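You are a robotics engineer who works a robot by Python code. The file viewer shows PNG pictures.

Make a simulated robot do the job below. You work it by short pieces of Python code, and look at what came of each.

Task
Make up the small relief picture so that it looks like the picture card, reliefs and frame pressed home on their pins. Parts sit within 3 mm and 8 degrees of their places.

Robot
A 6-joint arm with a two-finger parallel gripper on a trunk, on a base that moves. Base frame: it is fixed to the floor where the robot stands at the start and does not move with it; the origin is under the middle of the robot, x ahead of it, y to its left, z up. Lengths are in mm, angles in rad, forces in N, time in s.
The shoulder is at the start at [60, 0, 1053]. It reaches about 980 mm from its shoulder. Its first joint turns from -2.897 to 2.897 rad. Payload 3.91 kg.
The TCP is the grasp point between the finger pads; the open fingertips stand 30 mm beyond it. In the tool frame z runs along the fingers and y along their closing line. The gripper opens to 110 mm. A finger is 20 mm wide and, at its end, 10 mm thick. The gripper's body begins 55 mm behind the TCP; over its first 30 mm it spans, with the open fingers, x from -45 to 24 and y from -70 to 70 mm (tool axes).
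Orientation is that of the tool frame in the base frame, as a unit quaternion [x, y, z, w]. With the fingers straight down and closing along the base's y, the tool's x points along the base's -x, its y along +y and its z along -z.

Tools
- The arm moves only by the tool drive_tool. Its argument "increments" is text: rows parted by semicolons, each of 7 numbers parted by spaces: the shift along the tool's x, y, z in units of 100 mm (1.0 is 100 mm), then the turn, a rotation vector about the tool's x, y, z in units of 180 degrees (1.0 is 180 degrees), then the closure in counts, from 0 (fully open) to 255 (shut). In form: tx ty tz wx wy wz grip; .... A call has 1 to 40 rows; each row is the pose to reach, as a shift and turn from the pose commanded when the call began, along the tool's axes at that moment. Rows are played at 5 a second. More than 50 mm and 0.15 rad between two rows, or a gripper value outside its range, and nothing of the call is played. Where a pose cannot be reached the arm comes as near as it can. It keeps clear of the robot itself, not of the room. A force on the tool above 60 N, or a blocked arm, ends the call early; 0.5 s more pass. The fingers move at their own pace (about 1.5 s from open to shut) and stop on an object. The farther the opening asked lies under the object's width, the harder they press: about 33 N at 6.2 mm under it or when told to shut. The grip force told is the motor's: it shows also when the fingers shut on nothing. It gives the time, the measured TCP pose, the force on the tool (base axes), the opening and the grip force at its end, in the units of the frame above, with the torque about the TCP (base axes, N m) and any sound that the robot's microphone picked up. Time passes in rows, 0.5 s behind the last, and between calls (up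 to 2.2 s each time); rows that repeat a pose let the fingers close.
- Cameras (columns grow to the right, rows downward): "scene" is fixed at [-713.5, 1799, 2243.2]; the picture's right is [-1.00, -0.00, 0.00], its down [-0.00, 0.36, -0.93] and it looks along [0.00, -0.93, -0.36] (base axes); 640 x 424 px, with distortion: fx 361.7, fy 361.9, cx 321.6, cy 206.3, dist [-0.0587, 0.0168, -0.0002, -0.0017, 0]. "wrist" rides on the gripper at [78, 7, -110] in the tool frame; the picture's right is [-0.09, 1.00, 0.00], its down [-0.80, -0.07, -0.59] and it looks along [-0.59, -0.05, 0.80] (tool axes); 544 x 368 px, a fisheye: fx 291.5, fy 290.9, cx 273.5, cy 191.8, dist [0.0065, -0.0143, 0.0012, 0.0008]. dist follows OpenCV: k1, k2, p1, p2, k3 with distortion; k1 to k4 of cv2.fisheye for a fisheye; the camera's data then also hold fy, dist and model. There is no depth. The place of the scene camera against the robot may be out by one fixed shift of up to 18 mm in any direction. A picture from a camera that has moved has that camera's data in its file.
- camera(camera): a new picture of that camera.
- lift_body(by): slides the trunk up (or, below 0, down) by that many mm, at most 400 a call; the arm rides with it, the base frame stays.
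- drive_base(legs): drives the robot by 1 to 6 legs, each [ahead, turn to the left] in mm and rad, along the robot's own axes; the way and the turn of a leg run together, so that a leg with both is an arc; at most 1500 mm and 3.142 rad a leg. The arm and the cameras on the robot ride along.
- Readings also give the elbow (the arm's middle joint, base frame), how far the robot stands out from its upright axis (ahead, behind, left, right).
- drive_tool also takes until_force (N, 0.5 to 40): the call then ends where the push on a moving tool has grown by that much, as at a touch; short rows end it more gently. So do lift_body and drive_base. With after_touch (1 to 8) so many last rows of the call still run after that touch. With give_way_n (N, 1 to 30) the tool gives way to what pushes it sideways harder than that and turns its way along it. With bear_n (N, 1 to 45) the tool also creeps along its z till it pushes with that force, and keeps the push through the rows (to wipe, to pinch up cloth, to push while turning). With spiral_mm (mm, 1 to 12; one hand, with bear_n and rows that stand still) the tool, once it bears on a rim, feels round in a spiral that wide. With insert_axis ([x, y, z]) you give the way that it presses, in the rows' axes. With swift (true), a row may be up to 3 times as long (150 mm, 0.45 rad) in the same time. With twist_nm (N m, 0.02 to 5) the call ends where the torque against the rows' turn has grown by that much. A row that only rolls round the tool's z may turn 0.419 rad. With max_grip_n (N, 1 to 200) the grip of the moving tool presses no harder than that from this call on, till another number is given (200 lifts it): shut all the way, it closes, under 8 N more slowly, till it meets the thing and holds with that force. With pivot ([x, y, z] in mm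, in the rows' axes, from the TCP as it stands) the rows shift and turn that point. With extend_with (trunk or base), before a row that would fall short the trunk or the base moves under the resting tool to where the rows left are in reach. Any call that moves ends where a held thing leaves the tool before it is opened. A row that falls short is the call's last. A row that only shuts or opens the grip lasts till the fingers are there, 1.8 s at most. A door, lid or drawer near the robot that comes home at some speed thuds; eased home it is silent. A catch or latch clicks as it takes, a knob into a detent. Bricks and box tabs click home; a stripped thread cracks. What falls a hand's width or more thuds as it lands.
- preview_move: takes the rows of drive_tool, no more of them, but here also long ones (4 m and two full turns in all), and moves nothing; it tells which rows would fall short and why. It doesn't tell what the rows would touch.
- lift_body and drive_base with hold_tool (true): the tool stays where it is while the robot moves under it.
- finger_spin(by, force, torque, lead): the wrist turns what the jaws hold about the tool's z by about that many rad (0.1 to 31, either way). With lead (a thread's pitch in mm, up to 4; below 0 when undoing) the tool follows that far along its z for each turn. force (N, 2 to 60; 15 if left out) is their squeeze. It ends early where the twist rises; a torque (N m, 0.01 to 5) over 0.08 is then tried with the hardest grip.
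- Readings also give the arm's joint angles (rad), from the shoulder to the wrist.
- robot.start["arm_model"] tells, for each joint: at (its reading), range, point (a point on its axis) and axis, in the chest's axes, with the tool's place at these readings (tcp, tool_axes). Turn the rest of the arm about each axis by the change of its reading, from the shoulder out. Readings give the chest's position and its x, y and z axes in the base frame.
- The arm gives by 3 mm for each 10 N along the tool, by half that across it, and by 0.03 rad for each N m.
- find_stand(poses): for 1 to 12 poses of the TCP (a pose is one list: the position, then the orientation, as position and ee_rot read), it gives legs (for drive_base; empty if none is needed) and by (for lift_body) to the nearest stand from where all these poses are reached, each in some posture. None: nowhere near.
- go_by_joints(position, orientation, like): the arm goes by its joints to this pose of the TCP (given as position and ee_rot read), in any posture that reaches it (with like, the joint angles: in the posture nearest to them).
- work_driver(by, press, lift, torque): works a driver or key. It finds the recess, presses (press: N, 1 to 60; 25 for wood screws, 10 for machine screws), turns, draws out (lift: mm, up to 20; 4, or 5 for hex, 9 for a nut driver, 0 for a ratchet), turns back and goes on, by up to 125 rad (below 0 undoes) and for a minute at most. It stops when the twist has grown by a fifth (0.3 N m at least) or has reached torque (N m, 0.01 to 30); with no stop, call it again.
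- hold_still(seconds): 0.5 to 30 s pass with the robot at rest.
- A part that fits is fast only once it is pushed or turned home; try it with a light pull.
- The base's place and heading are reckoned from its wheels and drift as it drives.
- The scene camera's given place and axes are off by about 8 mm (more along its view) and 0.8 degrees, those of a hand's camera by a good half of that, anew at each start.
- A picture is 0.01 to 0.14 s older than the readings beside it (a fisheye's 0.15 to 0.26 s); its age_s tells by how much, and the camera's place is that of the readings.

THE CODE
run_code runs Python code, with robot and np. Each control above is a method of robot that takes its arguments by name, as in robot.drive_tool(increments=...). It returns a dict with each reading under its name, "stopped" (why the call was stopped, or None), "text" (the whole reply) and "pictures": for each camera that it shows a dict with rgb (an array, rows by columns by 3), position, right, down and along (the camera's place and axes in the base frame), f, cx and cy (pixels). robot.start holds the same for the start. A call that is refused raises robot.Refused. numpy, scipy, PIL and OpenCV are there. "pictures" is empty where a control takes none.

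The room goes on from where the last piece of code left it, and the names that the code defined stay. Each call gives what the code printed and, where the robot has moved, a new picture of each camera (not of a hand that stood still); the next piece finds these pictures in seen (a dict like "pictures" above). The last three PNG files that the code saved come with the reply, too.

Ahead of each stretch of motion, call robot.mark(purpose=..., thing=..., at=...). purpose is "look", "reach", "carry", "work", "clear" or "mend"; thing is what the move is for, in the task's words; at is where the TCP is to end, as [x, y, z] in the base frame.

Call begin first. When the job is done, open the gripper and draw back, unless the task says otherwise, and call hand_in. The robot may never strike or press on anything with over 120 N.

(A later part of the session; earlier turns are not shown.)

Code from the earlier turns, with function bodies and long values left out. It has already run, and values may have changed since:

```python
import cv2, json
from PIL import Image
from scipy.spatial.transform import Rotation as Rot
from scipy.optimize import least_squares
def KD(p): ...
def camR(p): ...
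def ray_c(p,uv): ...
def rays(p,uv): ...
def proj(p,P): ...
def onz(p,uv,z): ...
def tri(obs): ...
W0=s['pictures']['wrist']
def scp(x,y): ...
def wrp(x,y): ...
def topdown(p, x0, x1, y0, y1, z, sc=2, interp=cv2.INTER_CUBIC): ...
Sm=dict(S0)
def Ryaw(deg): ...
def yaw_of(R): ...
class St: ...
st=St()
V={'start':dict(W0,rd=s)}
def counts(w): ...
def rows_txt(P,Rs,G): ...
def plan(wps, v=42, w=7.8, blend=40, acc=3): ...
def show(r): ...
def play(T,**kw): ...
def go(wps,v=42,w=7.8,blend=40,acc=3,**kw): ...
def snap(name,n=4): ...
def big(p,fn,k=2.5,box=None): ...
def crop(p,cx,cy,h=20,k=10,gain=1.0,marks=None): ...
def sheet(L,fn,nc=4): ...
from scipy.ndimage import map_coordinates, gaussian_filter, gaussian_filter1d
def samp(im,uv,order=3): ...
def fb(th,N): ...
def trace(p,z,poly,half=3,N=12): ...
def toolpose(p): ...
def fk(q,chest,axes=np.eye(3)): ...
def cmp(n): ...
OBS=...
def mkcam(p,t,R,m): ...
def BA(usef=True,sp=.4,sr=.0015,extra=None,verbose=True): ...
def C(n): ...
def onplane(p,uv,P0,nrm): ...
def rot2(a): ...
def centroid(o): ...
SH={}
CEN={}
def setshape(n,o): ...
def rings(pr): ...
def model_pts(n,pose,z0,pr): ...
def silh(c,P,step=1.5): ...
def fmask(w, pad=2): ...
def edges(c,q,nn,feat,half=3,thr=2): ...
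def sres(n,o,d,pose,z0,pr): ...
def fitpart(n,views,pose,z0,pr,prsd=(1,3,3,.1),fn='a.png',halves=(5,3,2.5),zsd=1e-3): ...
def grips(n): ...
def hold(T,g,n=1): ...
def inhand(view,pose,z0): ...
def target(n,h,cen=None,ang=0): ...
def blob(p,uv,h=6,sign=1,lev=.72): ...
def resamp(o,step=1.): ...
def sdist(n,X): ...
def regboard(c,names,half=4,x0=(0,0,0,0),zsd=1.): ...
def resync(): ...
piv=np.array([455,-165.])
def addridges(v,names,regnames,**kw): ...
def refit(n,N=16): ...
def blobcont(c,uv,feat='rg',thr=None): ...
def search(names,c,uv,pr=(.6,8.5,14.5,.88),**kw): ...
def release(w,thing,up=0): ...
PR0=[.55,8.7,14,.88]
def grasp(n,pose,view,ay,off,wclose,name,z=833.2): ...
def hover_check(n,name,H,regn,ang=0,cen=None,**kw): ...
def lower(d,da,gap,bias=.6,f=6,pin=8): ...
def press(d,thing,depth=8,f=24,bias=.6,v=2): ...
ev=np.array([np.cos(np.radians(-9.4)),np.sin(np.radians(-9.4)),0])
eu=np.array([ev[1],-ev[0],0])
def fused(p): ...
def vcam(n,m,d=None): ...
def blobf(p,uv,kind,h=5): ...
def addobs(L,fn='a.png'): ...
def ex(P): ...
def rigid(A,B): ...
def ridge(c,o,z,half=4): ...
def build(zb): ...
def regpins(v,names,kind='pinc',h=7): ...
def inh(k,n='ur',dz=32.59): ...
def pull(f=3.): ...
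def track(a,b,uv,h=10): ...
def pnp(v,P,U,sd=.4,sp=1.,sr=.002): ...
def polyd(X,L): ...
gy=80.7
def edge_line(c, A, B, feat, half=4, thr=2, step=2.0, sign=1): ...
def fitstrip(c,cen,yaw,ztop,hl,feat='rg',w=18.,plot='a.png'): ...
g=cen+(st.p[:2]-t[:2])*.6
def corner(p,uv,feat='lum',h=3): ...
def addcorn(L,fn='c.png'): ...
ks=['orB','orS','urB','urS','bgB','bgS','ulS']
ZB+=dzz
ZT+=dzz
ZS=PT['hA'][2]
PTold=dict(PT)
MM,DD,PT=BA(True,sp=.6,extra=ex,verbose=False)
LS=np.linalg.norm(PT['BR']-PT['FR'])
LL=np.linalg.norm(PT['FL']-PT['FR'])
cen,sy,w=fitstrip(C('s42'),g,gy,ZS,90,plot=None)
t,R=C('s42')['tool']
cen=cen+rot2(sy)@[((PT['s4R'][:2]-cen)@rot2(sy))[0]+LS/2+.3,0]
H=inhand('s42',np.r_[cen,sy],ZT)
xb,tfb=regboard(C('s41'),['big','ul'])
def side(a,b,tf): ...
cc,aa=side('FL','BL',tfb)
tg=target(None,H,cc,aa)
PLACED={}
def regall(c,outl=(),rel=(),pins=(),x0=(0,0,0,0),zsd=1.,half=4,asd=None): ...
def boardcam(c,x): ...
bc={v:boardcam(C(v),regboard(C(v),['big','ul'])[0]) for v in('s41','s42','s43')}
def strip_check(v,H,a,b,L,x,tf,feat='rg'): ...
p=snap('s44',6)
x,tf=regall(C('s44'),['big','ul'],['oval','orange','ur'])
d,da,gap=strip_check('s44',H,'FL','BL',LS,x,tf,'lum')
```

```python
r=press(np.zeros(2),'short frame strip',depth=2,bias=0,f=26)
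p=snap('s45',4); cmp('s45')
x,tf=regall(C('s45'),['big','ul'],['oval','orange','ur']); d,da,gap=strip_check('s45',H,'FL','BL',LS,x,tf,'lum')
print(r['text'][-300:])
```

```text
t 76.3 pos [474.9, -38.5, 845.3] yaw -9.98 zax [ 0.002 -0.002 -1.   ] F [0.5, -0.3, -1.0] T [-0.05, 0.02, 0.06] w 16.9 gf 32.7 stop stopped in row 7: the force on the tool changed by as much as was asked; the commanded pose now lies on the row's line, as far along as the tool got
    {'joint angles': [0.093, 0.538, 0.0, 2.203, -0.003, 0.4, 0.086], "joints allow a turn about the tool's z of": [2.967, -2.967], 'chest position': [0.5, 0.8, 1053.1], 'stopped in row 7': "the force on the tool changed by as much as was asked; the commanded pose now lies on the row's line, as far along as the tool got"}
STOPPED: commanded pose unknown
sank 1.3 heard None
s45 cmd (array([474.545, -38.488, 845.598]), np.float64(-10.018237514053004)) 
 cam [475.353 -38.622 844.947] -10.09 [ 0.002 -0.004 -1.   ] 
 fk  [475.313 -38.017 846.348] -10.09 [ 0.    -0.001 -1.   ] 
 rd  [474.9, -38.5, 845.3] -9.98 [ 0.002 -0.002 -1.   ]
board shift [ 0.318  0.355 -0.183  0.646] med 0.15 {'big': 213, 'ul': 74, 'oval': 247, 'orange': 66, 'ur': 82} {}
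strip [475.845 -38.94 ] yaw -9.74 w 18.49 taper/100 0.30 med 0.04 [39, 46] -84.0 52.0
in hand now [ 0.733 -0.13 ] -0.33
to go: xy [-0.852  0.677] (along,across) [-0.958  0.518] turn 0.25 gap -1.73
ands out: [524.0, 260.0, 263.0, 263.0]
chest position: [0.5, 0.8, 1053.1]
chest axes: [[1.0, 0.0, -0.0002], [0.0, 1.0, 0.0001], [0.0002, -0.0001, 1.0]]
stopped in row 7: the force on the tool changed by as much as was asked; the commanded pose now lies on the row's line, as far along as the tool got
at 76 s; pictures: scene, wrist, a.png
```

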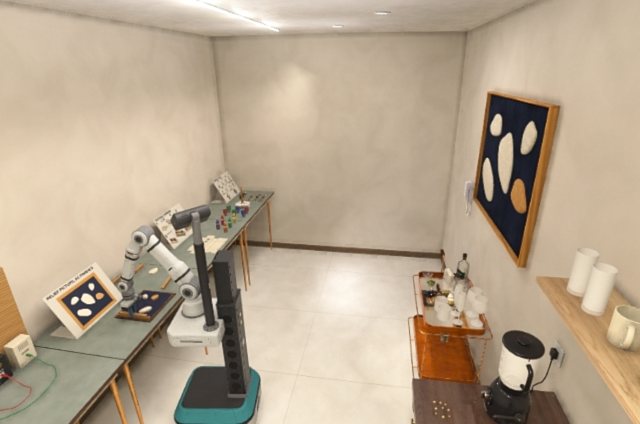

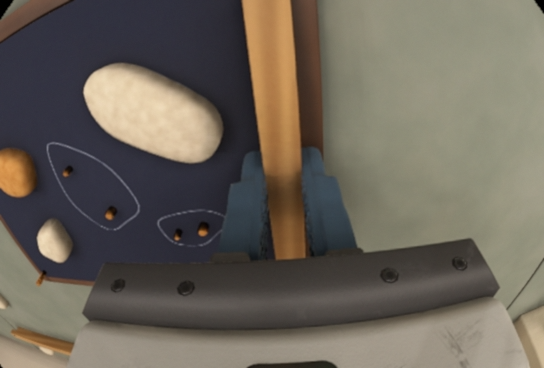

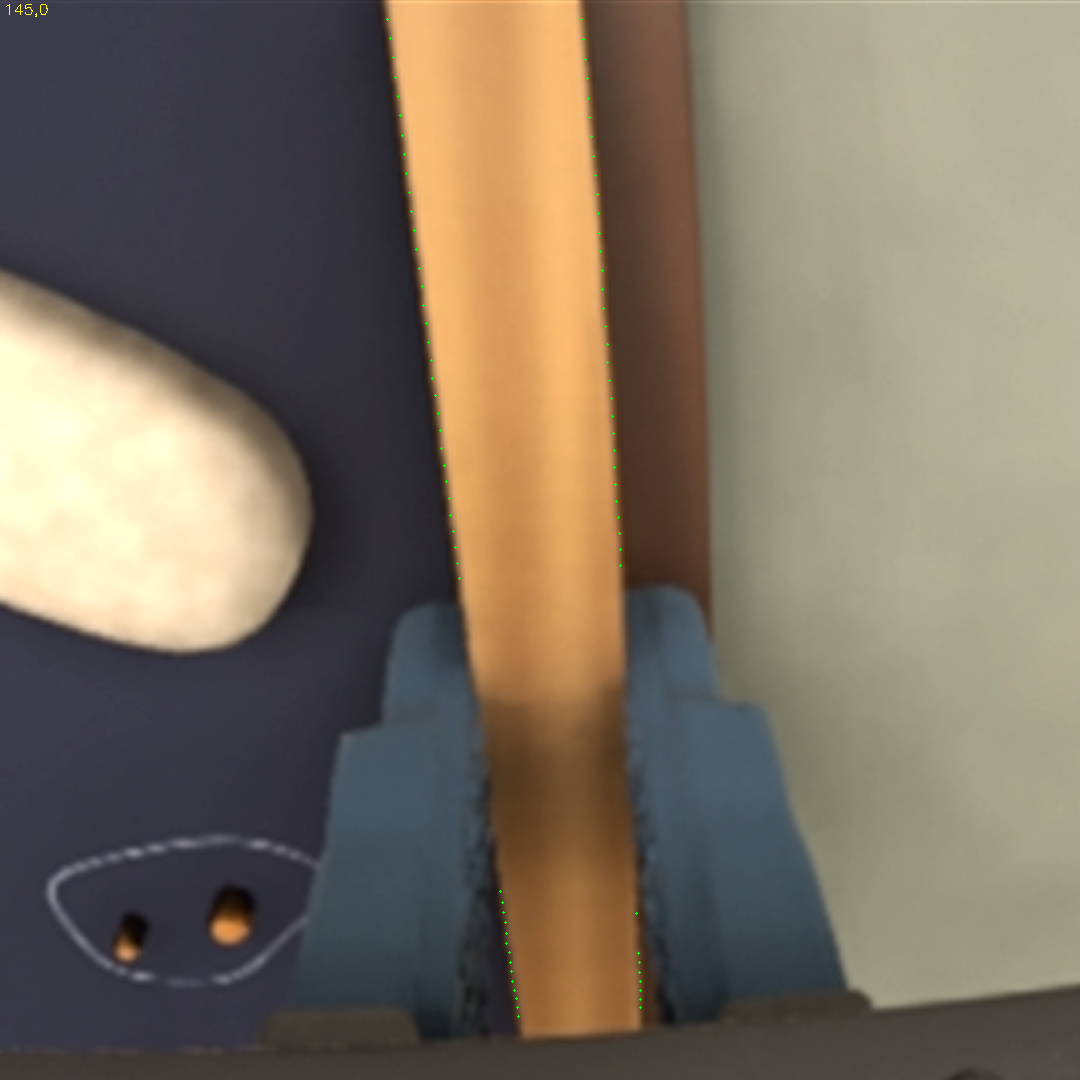

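```python
z=st.p[2]
r=go([[st.p[0],st.p[1],z-16,st.yaw]],v=2,acc=1,until_force=38)
if r['stopped']: print(resync())
p=snap('s46',4); cmp('s46')
x,tf=regall(C('s46'),['big','ul'],['oval','orange','ur']); d,da,gap=strip_check('s46',H,'FL','BL',LS,x,tf,'lum')
```

```text
t 78.7 pos [475.7, -39.0, 842.3] yaw -9.98 zax [ 0.008 -0.003 -1.   ] F [-0.5, -3.7, 34.0] T [-0.03, -0.01, 0.13] w 17.1 gf 33.1 stop None
    {'joint angles': [0.093, 0.55, 0.0, 2.201, -0.007, 0.382, 0.089], "joints allow a turn about the tool's z of": [2.967, -2.967], 'chest position': [-2.1, -0.5, 1052.0]}
s46 cmd (array([474.545, -38.488, 829.598]), np.float64(-10.018237514053004)) 
 cam [474.434 -39.117 843.652] -10.07 [ 0.009 -0.002 -1.   ] 
 fk  [475.384 -39.819 841.658] -10.05 [ 0.01  -0.003 -1.   ] 
 rd  [475.7, -39.0, 842.3] -9.98 [ 0.008 -0.003 -1.   ]
board shift [ 0.682 -0.645 -0.132  0.612] med 0.15 {'big': 213, 'ul': 77, 'oval': 252, 'orange': 62, 'ur': 83} {}
strip [475.913 -39.996] yaw -9.73 w 18.97 taper/100 0.21 med 0.04 [36, 45] -84.0 54.0
in hand now [ 0.734 -0.257] -0.31
to go: xy [-0.821  0.749] (along,across) [-0.939  0.594] turn 0.30 gap -4.69
at 79 s; pictures: scene, wrist, a.png
```

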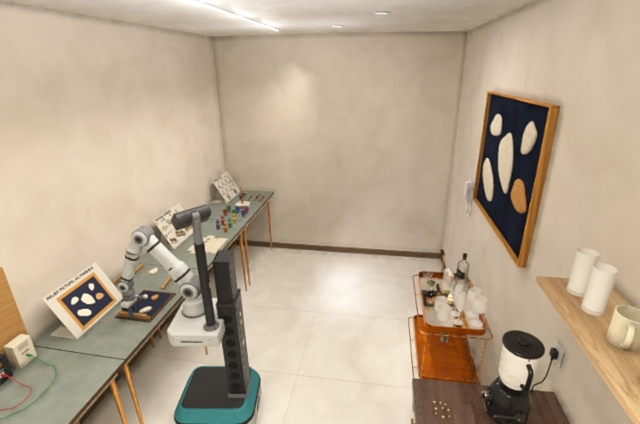

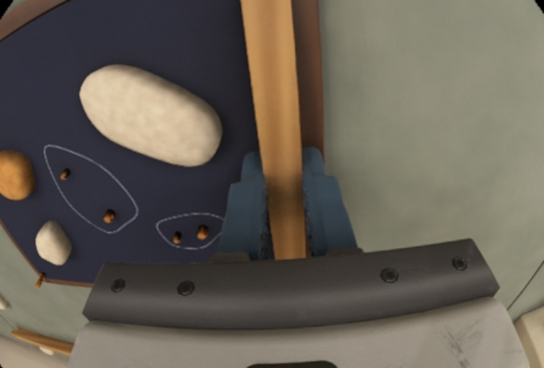

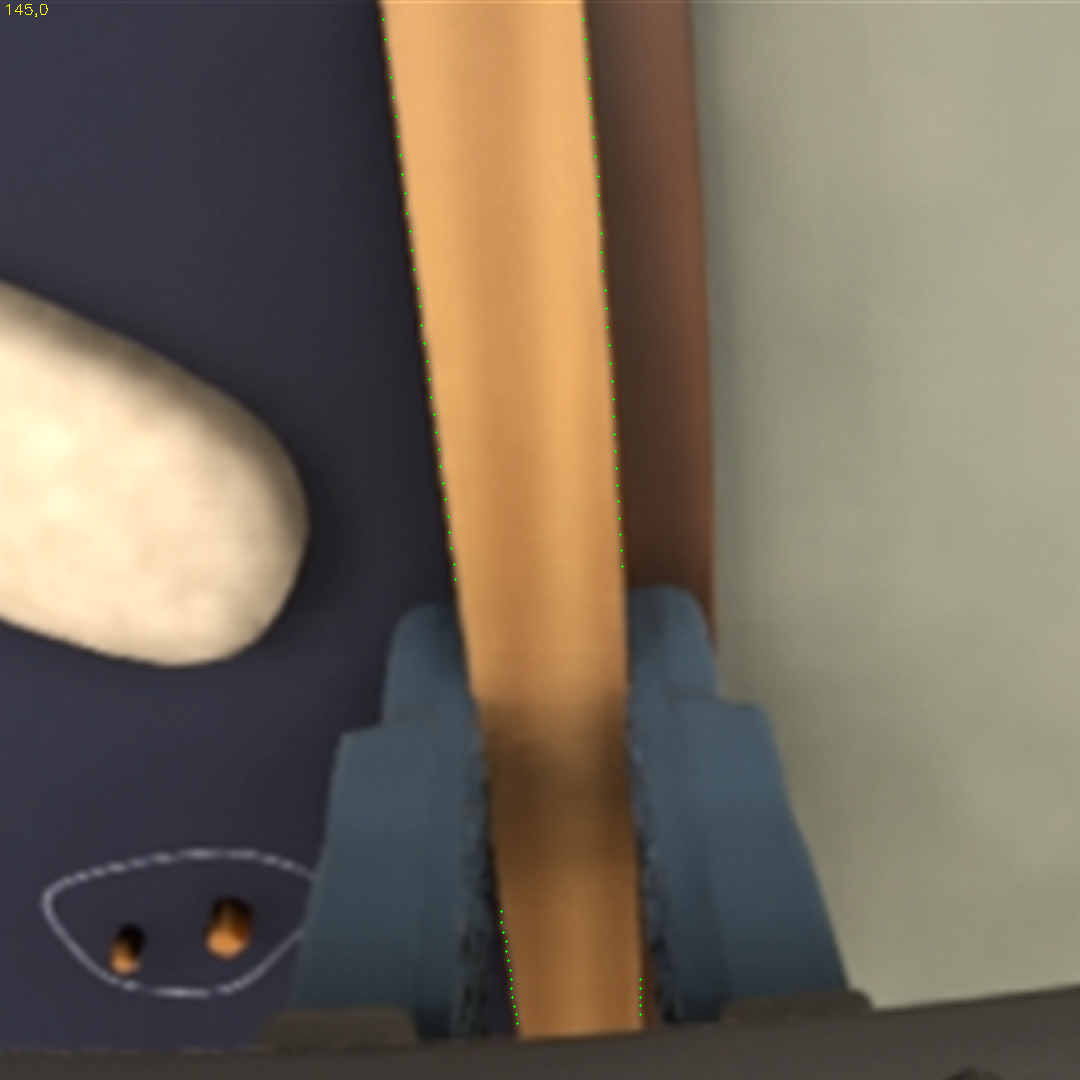

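```python
x_,y_=st.p[:2]; yw=st.yaw; gg=st.g
r=play(np.array([[x_,y_,z,yw,gg] for z in (834,839,842.5,844,845.3,845.3,845.3)]))
p=snap('s47',4); cmp('s47')
x,tf=regall(C('s47'),['big','ul'],['oval','orange','ur']); d,da,gap=strip_check('s47',H,'FL','BL',LS,x,tf,'lum')
```

```text
t 80.2 pos [474.5, -39.9, 845.2] yaw -9.98 zax [ 0.002 -0.002 -1.   ] F [-0.2, -1.5, -1.4] T [-0.03, 0.0, 0.11] w 17.2 gf 33.0 stop None
    {'mean force': [-0.19, -1.2, -0.8], 'joint angles': [0.093, 0.539, 0.0, 2.204, -0.005, 0.396, 0.087], "joints allow a turn about the tool's z of": [2.793, -2.967], 'chest position': [-0.4, 0.1, 1051.7]}
s47 cmd (array([474.545, -38.488, 845.3  ]), np.float64(-10.018237514053004)) 
 cam [475.269 -38.87  845.06 ] -10.08 [ 0.001 -0.002 -1.   ] 
 fk  [474.48  -38.88  844.354] -10.05 [ 0.002 -0.002 -1.   ] 
 rd  [474.5, -39.9, 845.2] -9.98 [ 0.002 -0.002 -1.   ]
board shift [ 0.549 -0.609 -0.172  0.692] med 0.16 {'big': 211, 'ul': 76, 'oval': 248, 'orange': 65, 'ur': 82} {}
strip [475.392 -39.858] yaw -9.72 w 19.00 taper/100 0.14 med 0.04 [38, 44] -84.0 54.0
in hand now [ 0.734 -0.218] -0.33
to go: xy [-0.196  0.628] (along,across) [-0.302  0.584] turn 0.24 gap -2.44
at 80 s; pictures: scene, wrist, a.png
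```

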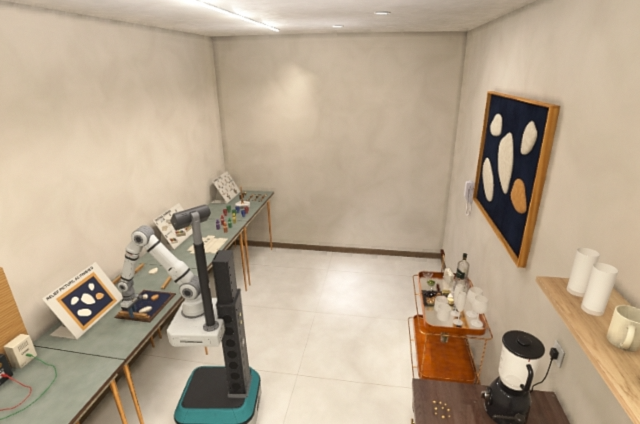

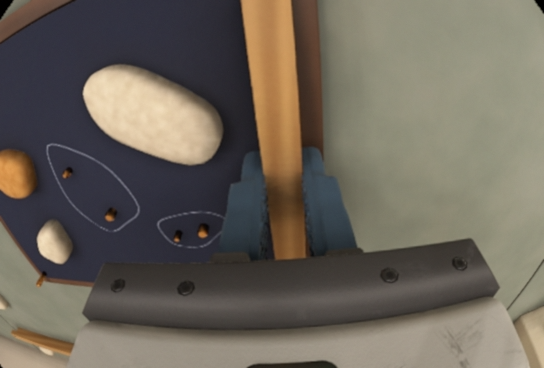

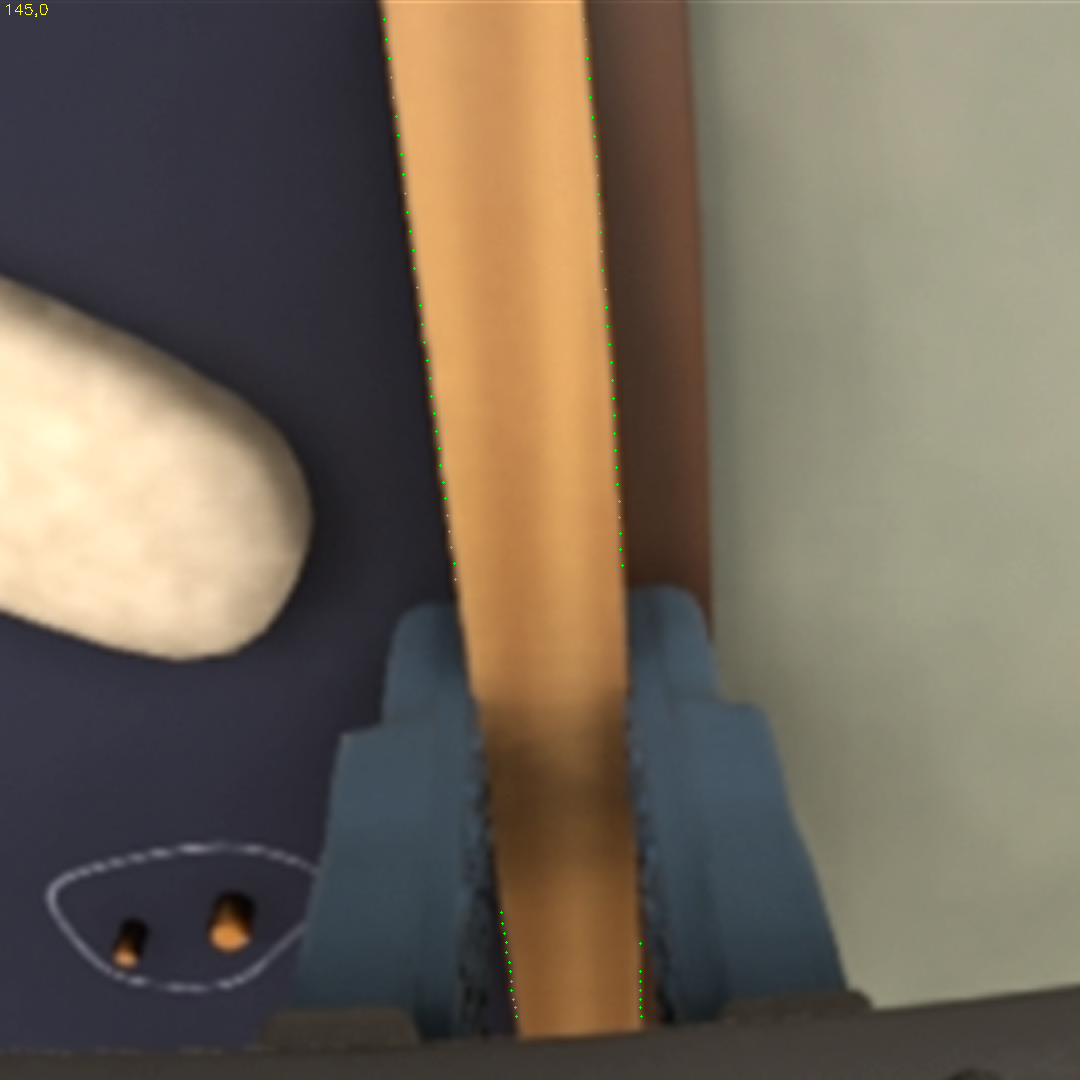

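```python
robot.mark(purpose='work',thing='short frame strip',at=[474.3,-37.8,842.5])
P=st.p[:2]+rot2(st.yaw)@[-.5,.6]; y=st.yaw+.27
r=go([[P[0],P[1],848,y],[P[0],P[1],833,y]],v=1.8,blend=1,acc=1,until_force=20)
if r['stopped']: print(resync())
p=snap('s48',4); cmp('s48')
H['dz']=35.88-3.4
x,tf=regall(C('s48'),['big','ul'],['oval','orange','ur']); d,da,gap=strip_check('s48',H,'FL','BL',LS,x,tf,'lum')
```

```text
t 82.9 pos [475.4, -39.2, 840.8] yaw -9.75 zax [ 0.008 -0.005 -1.   ] F [0.0, -2.4, -0.2] T [-0.06, 0.1, 0.1] w 17.2 gf 33.1 stop stopped in row 11: the force on the tool changed by as much as was asked; the commanded pose now lies on the row's line, as far along as the tool got
    {'joint angles': [0.091, 0.545, 0.0, 2.208, -0.007, 0.384, 0.087], "joints allow a turn about the tool's z of": [2.967, -2.967], 'chest position': [-0.5, -0.0, 1051.4], 'stopped in row 11': "the force on the tool changed by as much as was asked; the commanded pose now lies on the row's line, as far along as the tool got"}
STOPPED: commanded pose unknown
841.5378362334716
s48 cmd (array([474.157, -37.811, 841.538]), np.float64(-9.748237514053004)) 
 cam [474.693 -38.133 842.668] -9.91 [ 0.007 -0.003 -1.   ] 
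 fk  [473.567 -38.187 840.946] -9.82 [ 0.004 -0.003 -1.   ] 
 rd  [475.4, -39.2, 840.8] -9.75 [ 0.008 -0.005 -1.   ]
board shift [ 0.296  0.006  0.009 -0.153] med 0.16 {'big': 213, 'ul': 79, 'oval': 252, 'orange': 61, 'ur': 83} {}
strip [475.27  -39.104] yaw -9.51 w 18.42 taper/100 0.17 med 0.03 [36, 44] -84.0 50.0
in hand now [ 0.734 -0.158] -0.34
to go: xy [-0.816  0.575] (along,across) [-0.903  0.427] turn 0.22 gap -1.59
at 83 s; pictures: scene, wrist, a.png
```

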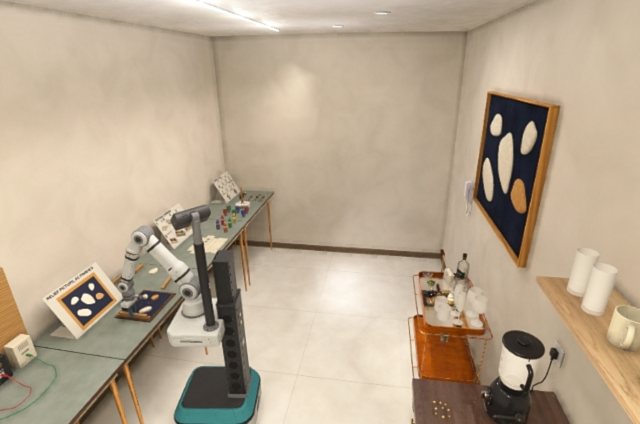

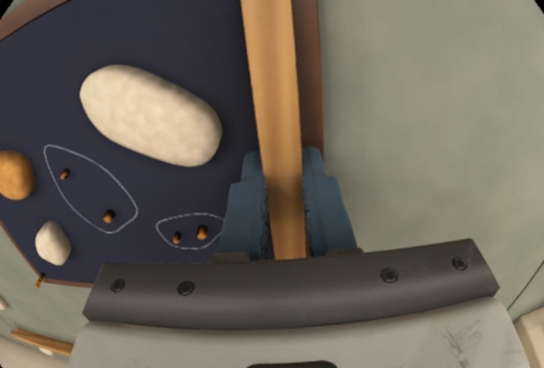

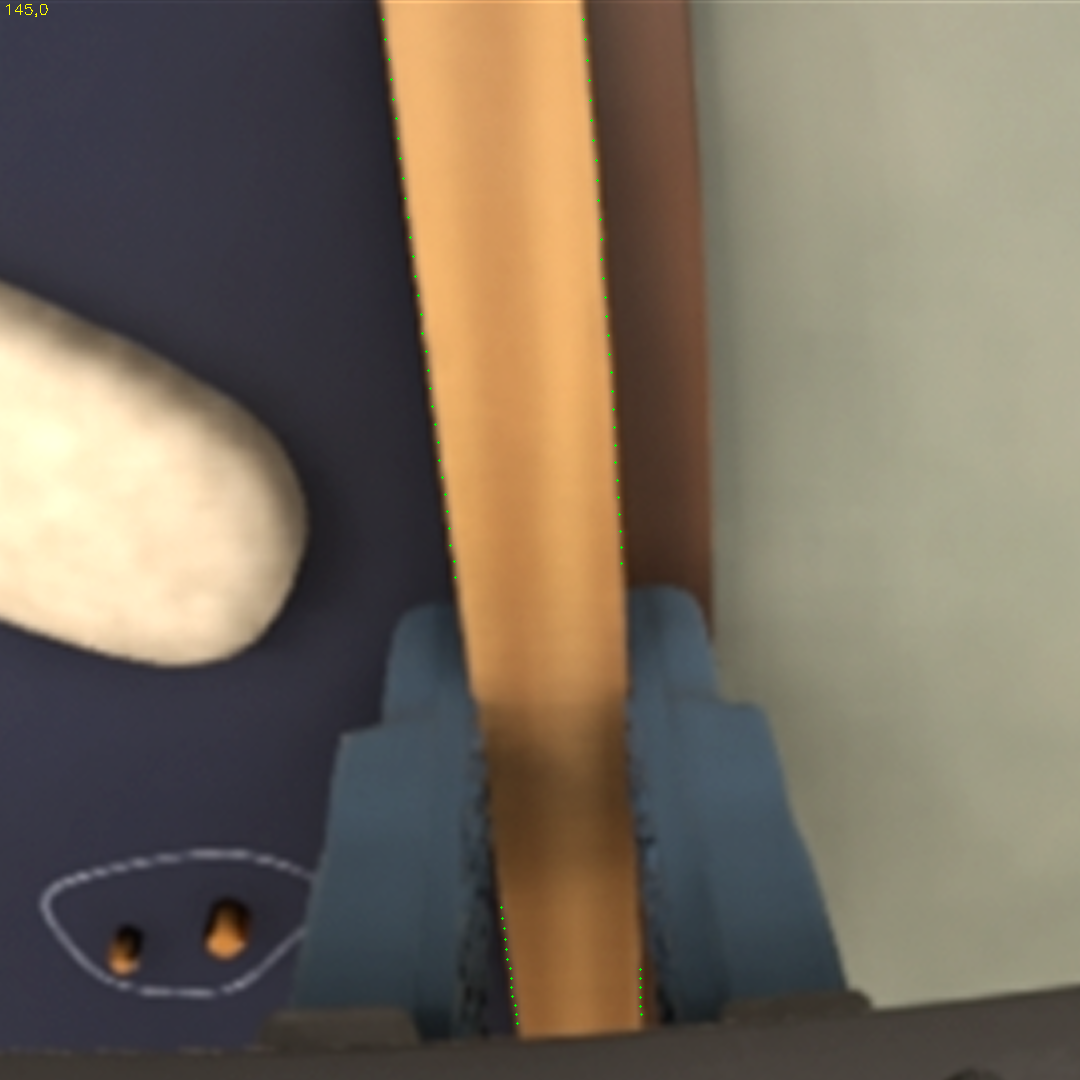

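```python
def reg6(v,outl,rel):
    c0=C(v); x,_=regall(c0,outl,rel); c=boardcam(c0,x)
    E={n:ridge(c,resamp(SH[n])+CEN[n],ZB,3) for n in outl}
    S={n:edges(c,*silh(c,model_pts(n,PLACED[n][0],ZB,PLACED[n][1])),'rb',3) for n in rel}
    t,R=c0['tool']; Rz=np.eye(3);Rz[:2,:2]=rot2(-x[2]); t=np.r_[rot2(-x[2])@(t[:2]-piv-x[:2])+piv,t[2]-x[3]]; R=Rz@R
    def res(d):
        q=mkcam(V[v],t+d[:3],Rot.from_rotvec(d[3:]).as_matrix()@R,MM)
        return np.concatenate([sdist(n,onz(q,e,ZB)[:,:2]-CEN[n]) for n,e in E.items()]+[.7*sres(n,q['position'],rays(q,e),PLACED[n][0],ZB,PLACED[n][1]) for n,e in S.items()])
    d=least_squares(res,np.zeros(6),x_scale=[1,1,1,.005,.005,.005],loss='soft_l1',f_scale=.25).x; R=Rot.from_rotvec(d[3:]).as_matrix()@R
    print('==',v,'tool in board frame',t+d[:3],'%.2f'%yaw_of(R),R[:,2]*1000,'robot',c0['tool'][0],c0['tool'][1][:,2]*1000)
for v in('s44','s45','s46','s47','s48'): reg6(v,['big','ul'],['oval','orange','ur'])
pts=dict(s2end=(13,332),box=(512,320),BRpin=(40,282),ur=(52,228),bgB=(109,216),ulB=(202,232),ovL=(84,80),ovR=(212,160))
for v in('s44','s45','s46','s47'): print(v,{k:(track('s48',v,u,7)-u).round(1).tolist() for k,u in pts.items()})
for v in('s44','s45','s46','s47','s48'):
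    f=V[v]['rgb'].astype(float)[...,1]; o=[]
    for row in(20,130):
        g_=np.gradient(gaussian_filter1d(f[row-8:row+8].mean(0),.8)); i=310+g_[310:335].argmax(); o.append(i+.5*(g_[i-1]-g_[i+1])/(g_[i-1]-2*g_[i]+g_[i+1]))
    print(v,'rail edge',np.array(o))
```

```text
board shift [ 0.072 -0.188 -0.305 -0.354] med 0.14 {'big': 213, 'ul': 78, 'oval': 244, 'orange': 68, 'ur': 82} {}
== s44 tool in board frame [473.741 -38.308 846.734] -9.68 [  -2.741   -1.373 -999.995] robot [474.393 -38.667 846.251] [  -0.987   -1.852 -999.998]
board shift [ 0.318  0.355 -0.183  0.646] med 0.15 {'big': 213, 'ul': 74, 'oval': 247, 'orange': 66, 'ur': 82} {}
== s45 tool in board frame [474.273 -38.808 845.247] -9.86 [    0.172     0.077 -1000.   ] robot [475.122 -38.646 845.332] [   1.654   -2.672 -999.995]
board shift [ 0.682 -0.645 -0.132  0.612] med 0.15 {'big': 213, 'ul': 77, 'oval': 252, 'orange': 62, 'ur': 83} {}
== s46 tool in board frame [474.118 -38.797 842.01 ] -9.92 [   7.716   -1.199 -999.97 ] robot [475.106 -39.579 842.337] [   9.199   -2.552 -999.954]
board shift [ 0.549 -0.609 -0.172  0.692] med 0.16 {'big': 211, 'ul': 76, 'oval': 248, 'orange': 65, 'ur': 82} {}
== s47 tool in board frame [473.723 -38.681 844.445] -9.88 [   -0.564    -0.086 -1000.   ] robot [474.683 -39.483 844.671] [   1.73    -2.281 -999.996]
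board shift [ 0.296  0.006  0.009 -0.153] med 0.16 {'big': 213, 'ul': 79, 'oval': 252, 'orange': 61, 'ur': 83} {}
== s48 tool in board frame [474.044 -38.563 842.201] -9.84 [   3.79     0.168 -999.993] robot [474.486 -38.773 841.271] [   6.289   -3.536 -999.974]
s44 {'s2end': [-0.5, -2.0], 'box': [-0.3, -0.6], 'BRpin': [1.4, -3.3], 'ur': [3.5, -4.3], 'bgB': [2.5, -4.4], 'ulB': [0.8, -4.1], 'ovL': [5.2, -2.1], 'ovR': [1.2, -3.5]}
s45 {'s2end': [0.4, -0.7], 'box': [-0.1, -0.6], 'BRpin': [1.5, -1.9], 'ur': [2.5, -2.5], 'bgB': [1.7, -3.2], 'ulB': [1.0, -3.1], 'ovL': [3.6, -2.2], 'ovR': [1.0, -3.1]}
s46 {'s2end': [0.7, -0.2], 'box': [0.0, -0.1], 'BRpin': [0.8, -0.4], 'ur': [0.5, -0.0], 'bgB': [0.4, -0.3], 'ulB': [0.1, -0.2], 'ovL': [-0.0, -0.3], 'ovR': [0.1, -0.0]}
s47 {'s2end': [0.5, -0.2], 'box': [-0.1, -0.1], 'BRpin': [1.2, -1.4], 'ur': [2.3, -0.7], 'bgB': [1.8, -1.3], 'ulB': [0.8, -1.6], 'ovL': [3.0, -0.5], 'ovR': [1.0, -1.3]}
s44 rail edge [317.695 321.418]
s45 rail edge [318.217 322.412]
s46 rail edge [319.129 323.267]
s47 rail edge [318.274 322.551]
s48 rail edge [318.868 322.762]
at 83 s; pictures: none, as the robot has not moved
```

```python
r=release(30,'short frame strip')
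p=snap('s49',4); cmp('s49')
x,tf=regall(C('s49'),['big','ul'],['oval','orange','ur']); d,da,gap=strip_check('s49',H,'FL','BL',LS,x,tf,'lum')
```

```text
t 83.9 pos [475.5, -39.2, 840.6] yaw -9.75 zax [ 0.008 -0.005 -1.   ] F [-0.6, 0.2, -0.3] T [-0.02, -0.02, -0.01] w 31.1 gf 0.1 stop None
    {'mean force': [-0.41, 0.08, -0.05], 'joint angles': [0.093, 0.545, 0.0, 2.208, -0.005, 0.384, 0.084], "joints allow a turn about the tool's z of": [2.967, -2.967], 'chest position': [-0.5, 0.2, 1051.7]}
s49 cmd (array([474.157, -37.811, 841.538]), np.float64(-9.748237514053004)) 
 cam [474.715 -38.139 842.565] -9.90 [ 0.007 -0.003 -1.   ] 
 fk  [473.482 -38.704 841.206] -9.87 [ 0.004 -0.002 -1.   ] 
 rd  [475.5, -39.2, 840.6] -9.75 [ 0.008 -0.005 -1.   ]
board shift [ 0.088 -0.427 -0.135 -0.117] med 0.15 {'big': 213, 'ul': 56, 'oval': 252, 'orange': 61, 'ur': 83} {}
strip [475.271 -39.347] yaw -9.53 w 18.38 taper/100 0.15 med 0.04 [67, 68] -84.0 50.0
in hand now [ 0.734 -0.235] -0.33
to go: xy [-0.71   0.325] (along,across) [-0.755  0.198] turn 0.09 gap -1.64
at 84 s; pictures: scene, wrist, a.png
```

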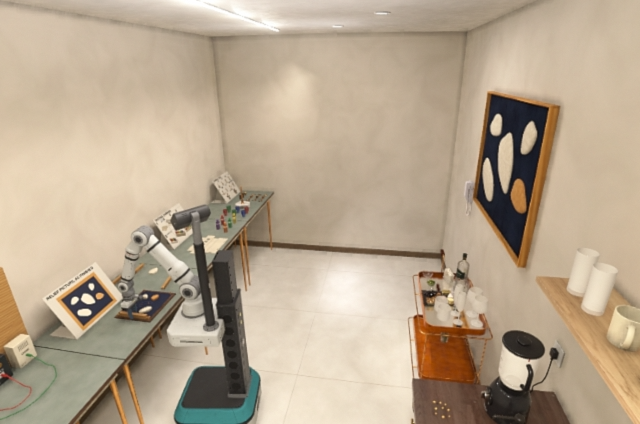

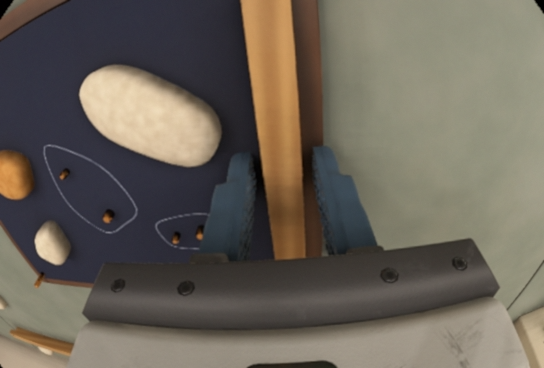

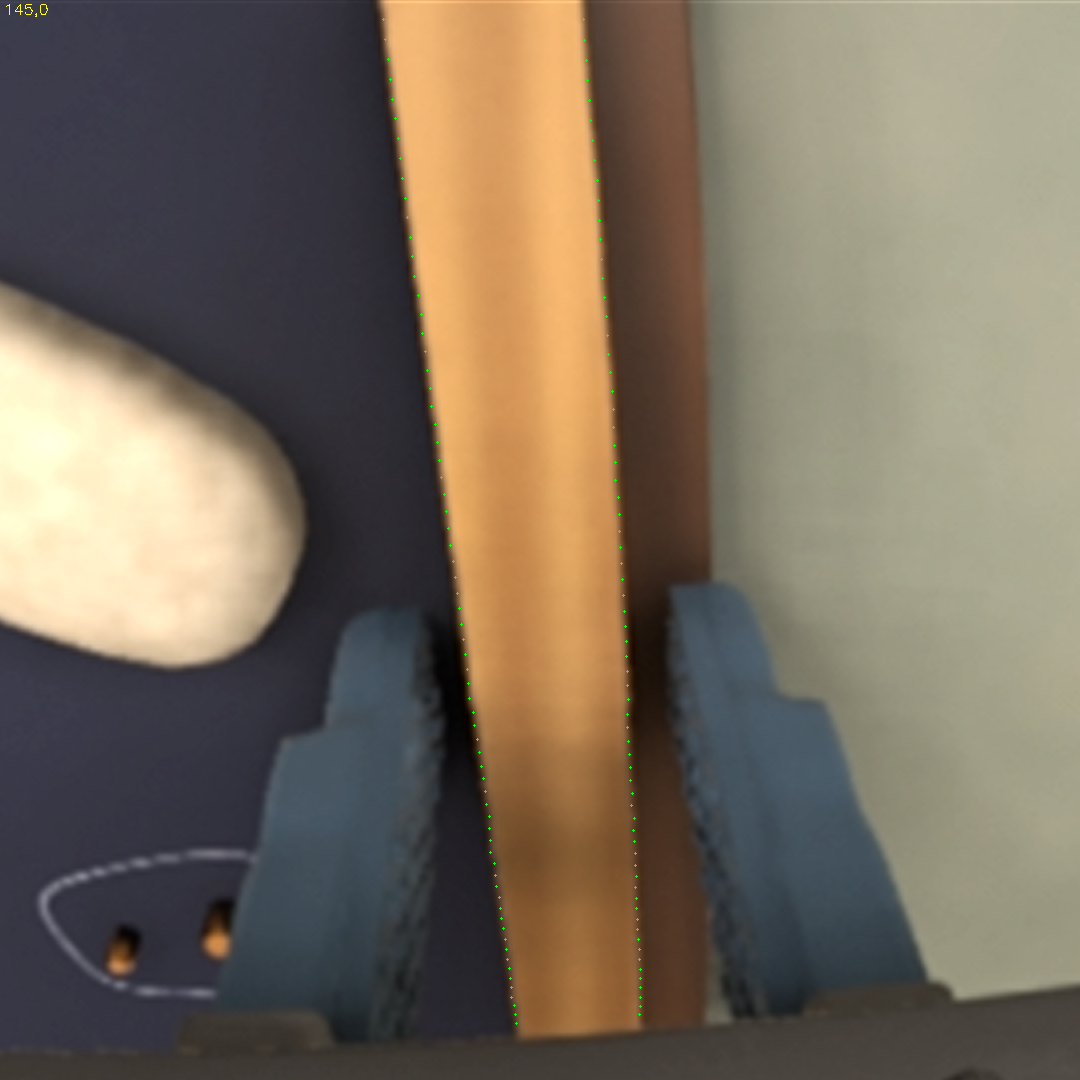

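```python
robot.mark(purpose='work',thing='short frame strip',at=[474.2,-38.3,862])
T=hold(plan([[474.2,-38.3,869,st.yaw]],v=15,acc=1),255); r=play(T)
r=go([[474.2,-38.3,845,st.yaw]],v=2.5,acc=1,until_force=40)
if r['stopped']: print(resync())
p=snap('s4a',4); cmp('s4a')
```

```text
t 85.8 pos [474.4, -39.0, 869.9] yaw -9.87 zax [-0.    -0.004 -1.   ] F [0.1, 0.1, 0.3] T [0.01, 0.0, -0.01] w 0.1 gf 25.1 stop None
    {'joint angles': [0.091, 0.482, 0.0, 2.201, -0.007, 0.461, 0.086], "joints allow a turn about the tool's z of": [2.967, -2.967], 'chest position': [-0.5, 0.2, 1051.7]}
t 88.4 pos [475.3, -38.4, 865.0] yaw -9.87 zax [ 0.002 -0.002 -1.   ] F [0.7, 0.0, 5.8] T [0.0, -0.08, 0.0] w 0.1 gf 25.7 stop stopped in row 11: the force on the tool changed by as much as was asked; the commanded pose now lies on the row's line, as far along as the tool got
    {'joint angles': [0.091, 0.496, 0.0, 2.199, -0.005, 0.449, 0.084], "joints allow a turn about the tool's z of": [2.967, -2.967], 'chest position': [-0.6, 0.2, 1051.3], 'stopped in row 11': "the force on the tool changed by as much as was asked; the commanded pose now lies on the row's line, as far along as the tool got"}
STOPPED: commanded pose unknown
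864.2912308956896
s4a cmd (array([474.2  , -38.3  , 864.291]), np.float64(-9.748237514053004)) 
 cam [475.902 -37.027 864.714] -9.74 [-0.    -0.002 -1.   ] 
 fk  [474.697 -38.046 862.96 ] -9.77 [-0.003 -0.002 -1.   ] 
 rd  [475.3, -38.4, 865.0] -9.87 [ 0.002 -0.002 -1.   ]
at 88 s; pictures: scene, wrist
```

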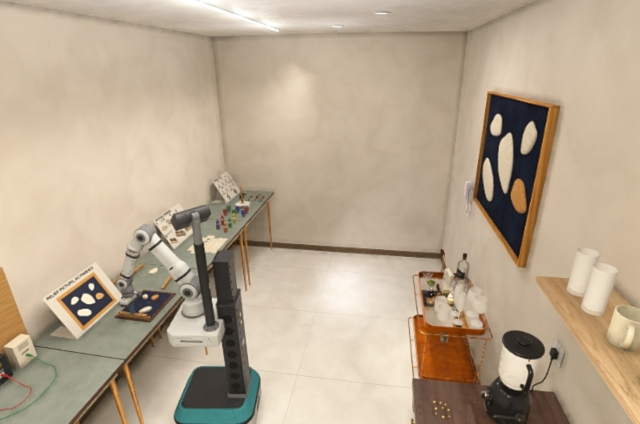

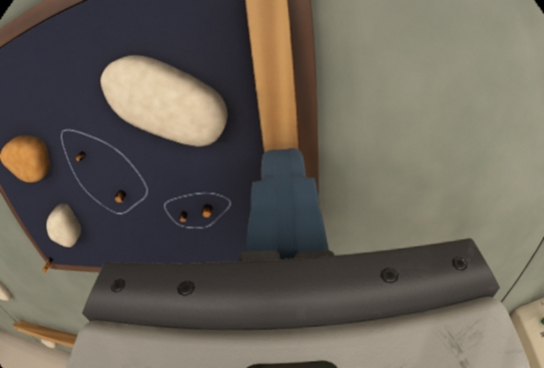

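```python
Sc=dict(Sm)
# align the scene camera to the measured table points
P=np.array([PT['rFL'],PT['rFR'],PT['rBR'],PT['rFL']+PT['rBR']-PT['rFR'],[589,-593,810],[574,-439,810],[625,-366,810],[339,-410,810]])+[0,0,1.8]
U=np.array([scp(*q) for q in[(600,606),(703,494),(575,481),(460,588),(613,403),(585,447),(540,469),(709,456)]])
def scam(x):
    q=dict(Sm);q['position']=Sm['position']+x[:3];R=Rot.from_rotvec(x[3:]).as_matrix()
    for k in('right','down','along'): q[k]=R@Sm[k]
    return q
sol=least_squares(lambda x:np.r_[(proj(scam(x),P)-U).ravel()/.5,x[:3]/10,x[3:]/.01],np.zeros(6),x_scale=[1,1,1,.001,.001,.001]);Sc=scam(sol.x);print(sol.x,sol.fun[:16].std())
print('far relief',onz(Sc,scp(528,394),811))
k=5;x0,y0=130,260
im=cv2.resize(Sm['rgb'][y0:424,x0:280],None,fx=k,fy=k,interpolation=cv2.INTER_CUBIC)
c=C('start'); im2=cv2.resize(W0['rgb'][:164,320:544],None,fx=k,fy=k,interpolation=cv2.INTER_CUBIC)
def box(im,cam,x0,y0,lo,hi,col):
    for ax in range(3):
        o=[a for a in range(3) if a!=ax]
        for i in(lo,hi):
            for j in(lo,hi):
                Q=np.zeros((12,3));Q[:,ax]=np.linspace(lo[ax],hi[ax],12);Q[:,o[0]]=i[o[0]];Q[:,o[1]]=j[o[1]]
                cv2.polylines(im,[((proj(cam,Q)-[x0,y0]+.5)*k).astype(np.int32)],False,col,1)
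for I,cam,a,b in((im,Sc,x0,y0),(im2,c,320,0)): box(I,cam,a,b,(-120,-110,720),(210,110,815),(0,255,0))
Image.fromarray(np.hstack([im,im2])).save('a.png')
uvf=lambda P:np.c_[np.atleast_2d(P)@eu,np.atleast_2d(P)@ev,np.atleast_2d(P)[:,2]]
print('edge',uvf(onz(c,[wrp(400,293),wrp(700,303),wrp(1000,335)],790)))
print('foot',uvf(onz(c,wrp(603,159),0)))
for z in(200,300,400,500): print(uvf(onz(c,wrp(537,290),z)))
# the matching leg at the other end of the table, in the scene picture
print(uvf(onplane(Sc,[scp(505,785),scp(565,1010)],ev*376,ev)), uvf(onz(c,wrp(1066,218),0)))
```

```text
[ 2.522  4.594  3.712 -0.003 -0.007 -0.005] 0.525010821106908
far relief [[ 776.669 -628.007  811.   ]]
edge [[583.49  299.727 790.   ]
 [391.23  298.715 790.   ]
 [189.091 299.048 790.   ]]
foot [[527.803 366.948   0.   ]]
[[601.731 530.167 200.   ]]
[[583.225 490.449 300.   ]]
[[564.72  450.731 400.   ]]
[[546.215 411.013 500.   ]]
[[-298.609  376.     673.169]
 [-306.772  376.     221.598]] [[-306.694  364.193    0.   ]]
at 88 s; pictures: a.png
```

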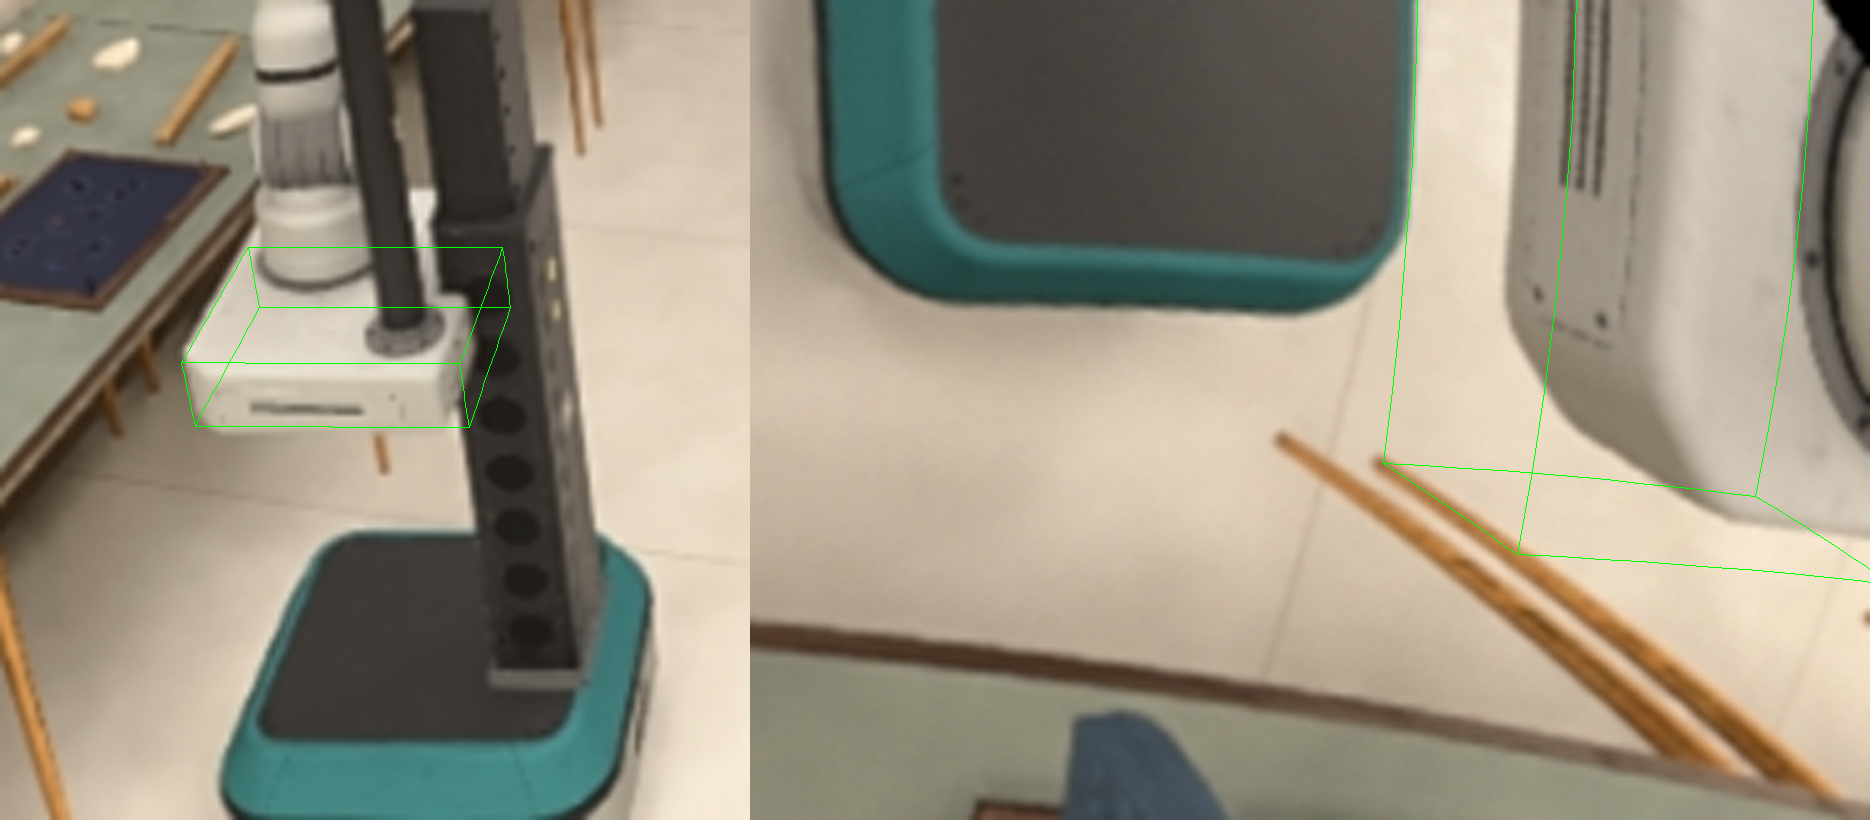

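```python
sp_=lambda x,y:(x/5+130-.5,y/5+260-.5); wp_=lambda x,y:((x-750)/5+320-.5,y/5-.5)
for z in(870,885,900): print('top',z,onz(Sc,[sp_(300,368),sp_(190,330)],z),onz(c,[wp_(1668,300),wp_(1800,528)],z))
for z in(770,785,800): print('bot',z,onz(Sc,[sp_(300,432)],z),onz(c,[wp_(1510,250),wp_(1600,445)],z))
print('pole',onz(Sc,sp_(403,332),893))
```

```text
top 870 [[ 36.356 182.97  870.   ]
 [186.827 119.117 870.   ]] [[ 106.989 -110.447  870.   ]
 [ 172.706  -28.297  870.   ]]
top 885 [[ 28.214 200.625 885.   ]
 [177.046 137.468 885.   ]] [[ 104.889 -124.525  885.   ]
 [ 167.712  -45.993  885.   ]]
top 900 [[ 20.073 218.28  900.   ]
 [167.266 155.818 900.   ]] [[ 102.789 -138.604  900.   ]
 [ 162.719  -63.688  900.   ]]
bot 770 [[ 54.346 173.932 770.   ]] [[112.695 -97.674 770.   ]
 [181.09  -41.425 770.   ]]
bot 785 [[ 46.573 190.483 785.   ]] [[ 110.877 -108.992  785.   ]
 [ 176.944  -54.658  785.   ]]
bot 800 [[ 38.8   207.034 800.   ]] [[ 109.06  -120.31   800.   ]
 [ 172.798  -67.891  800.   ]]
pole [[-73.836 149.149 893.   ]]
at 88 s; pictures: none, as the robot has not moved
```

```python
robot.mark(purpose='clear',thing='short frame strip',at=[474,-38,914])
r=robot.lift_body(by=50); show(r)
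dest=eu*245+ev*100; a=np.arctan2(dest[1],dest[0]); print(dest,a)
robot.mark(purpose='reach',thing='far white relief',at=[777,-628,834])
r=robot.drive_base(legs=[[0,float(a)],[float(np.linalg.norm(dest)),0],[0,float(np.radians(-9.4)-a)]]); print(r['text'])
st.last=r; p=snap('m1',6); cmp('m1'); big(p,'b.png')
```

```text
t 89.7 pos [474.1, -39.6, 911.9] yaw -9.87 zax [-0.002 -0.004 -1.   ] F [0.1, 0.8, -0.5] T [0.0, -0.02, 0.04] w 0.1 gf 25.7 stop None
    {'joint angles': [0.091, 0.499, 0.0, 2.201, -0.007, 0.445, 0.086], 'chest position': [-0.6, -1.0, 1102.6]}
[  58.642 -258.043    0.   ] -1.3473334707020848
time: 98.7
position: [507.5, -408.4, 913.0]
ee_rot: [0.189, 0.982, 0.0, 0.0]
wrist_force: [-1.0, -0.6, -0.1]
wrist_torque: [-0.01, -0.04, -0.01]
width: 0.1
grip_force: 25.5
joint angles: [0.091, 0.496, 0.0, 2.204, 0.0, 0.44, 0.08]
elbow: [324.1, -352.9, 1436.3]
trunk travel left (down, up): [-527.0, 83.0]
robot x, y, heading: [50.4, -271.8, -0.211]
stands out: [523.0, 260.0, 263.0, 263.0]
chest position: [50.0, -273.1, 1102.3]
chest axes: [[0.9782, -0.2076, 0.0002], [0.2076, 0.9782, 0.0002], [-0.0002, -0.0002, 1.0]]
m1 cmd (array([474.2  , -38.3  , 864.291]), np.float64(-9.748237514053004)) 
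 cam [ 507.219 -407.968  912.561] -22.00 [ 0.002 -0.    -1.   ] 
 fk  [ 506.411 -408.49   913.033] -21.78 [ 0.002 -0.    -1.   ] 
 rd  [507.5, -408.4, 913.0] -21.79 [ 0.  0. -1.]
at 99 s; pictures: scene, wrist, b.png
```

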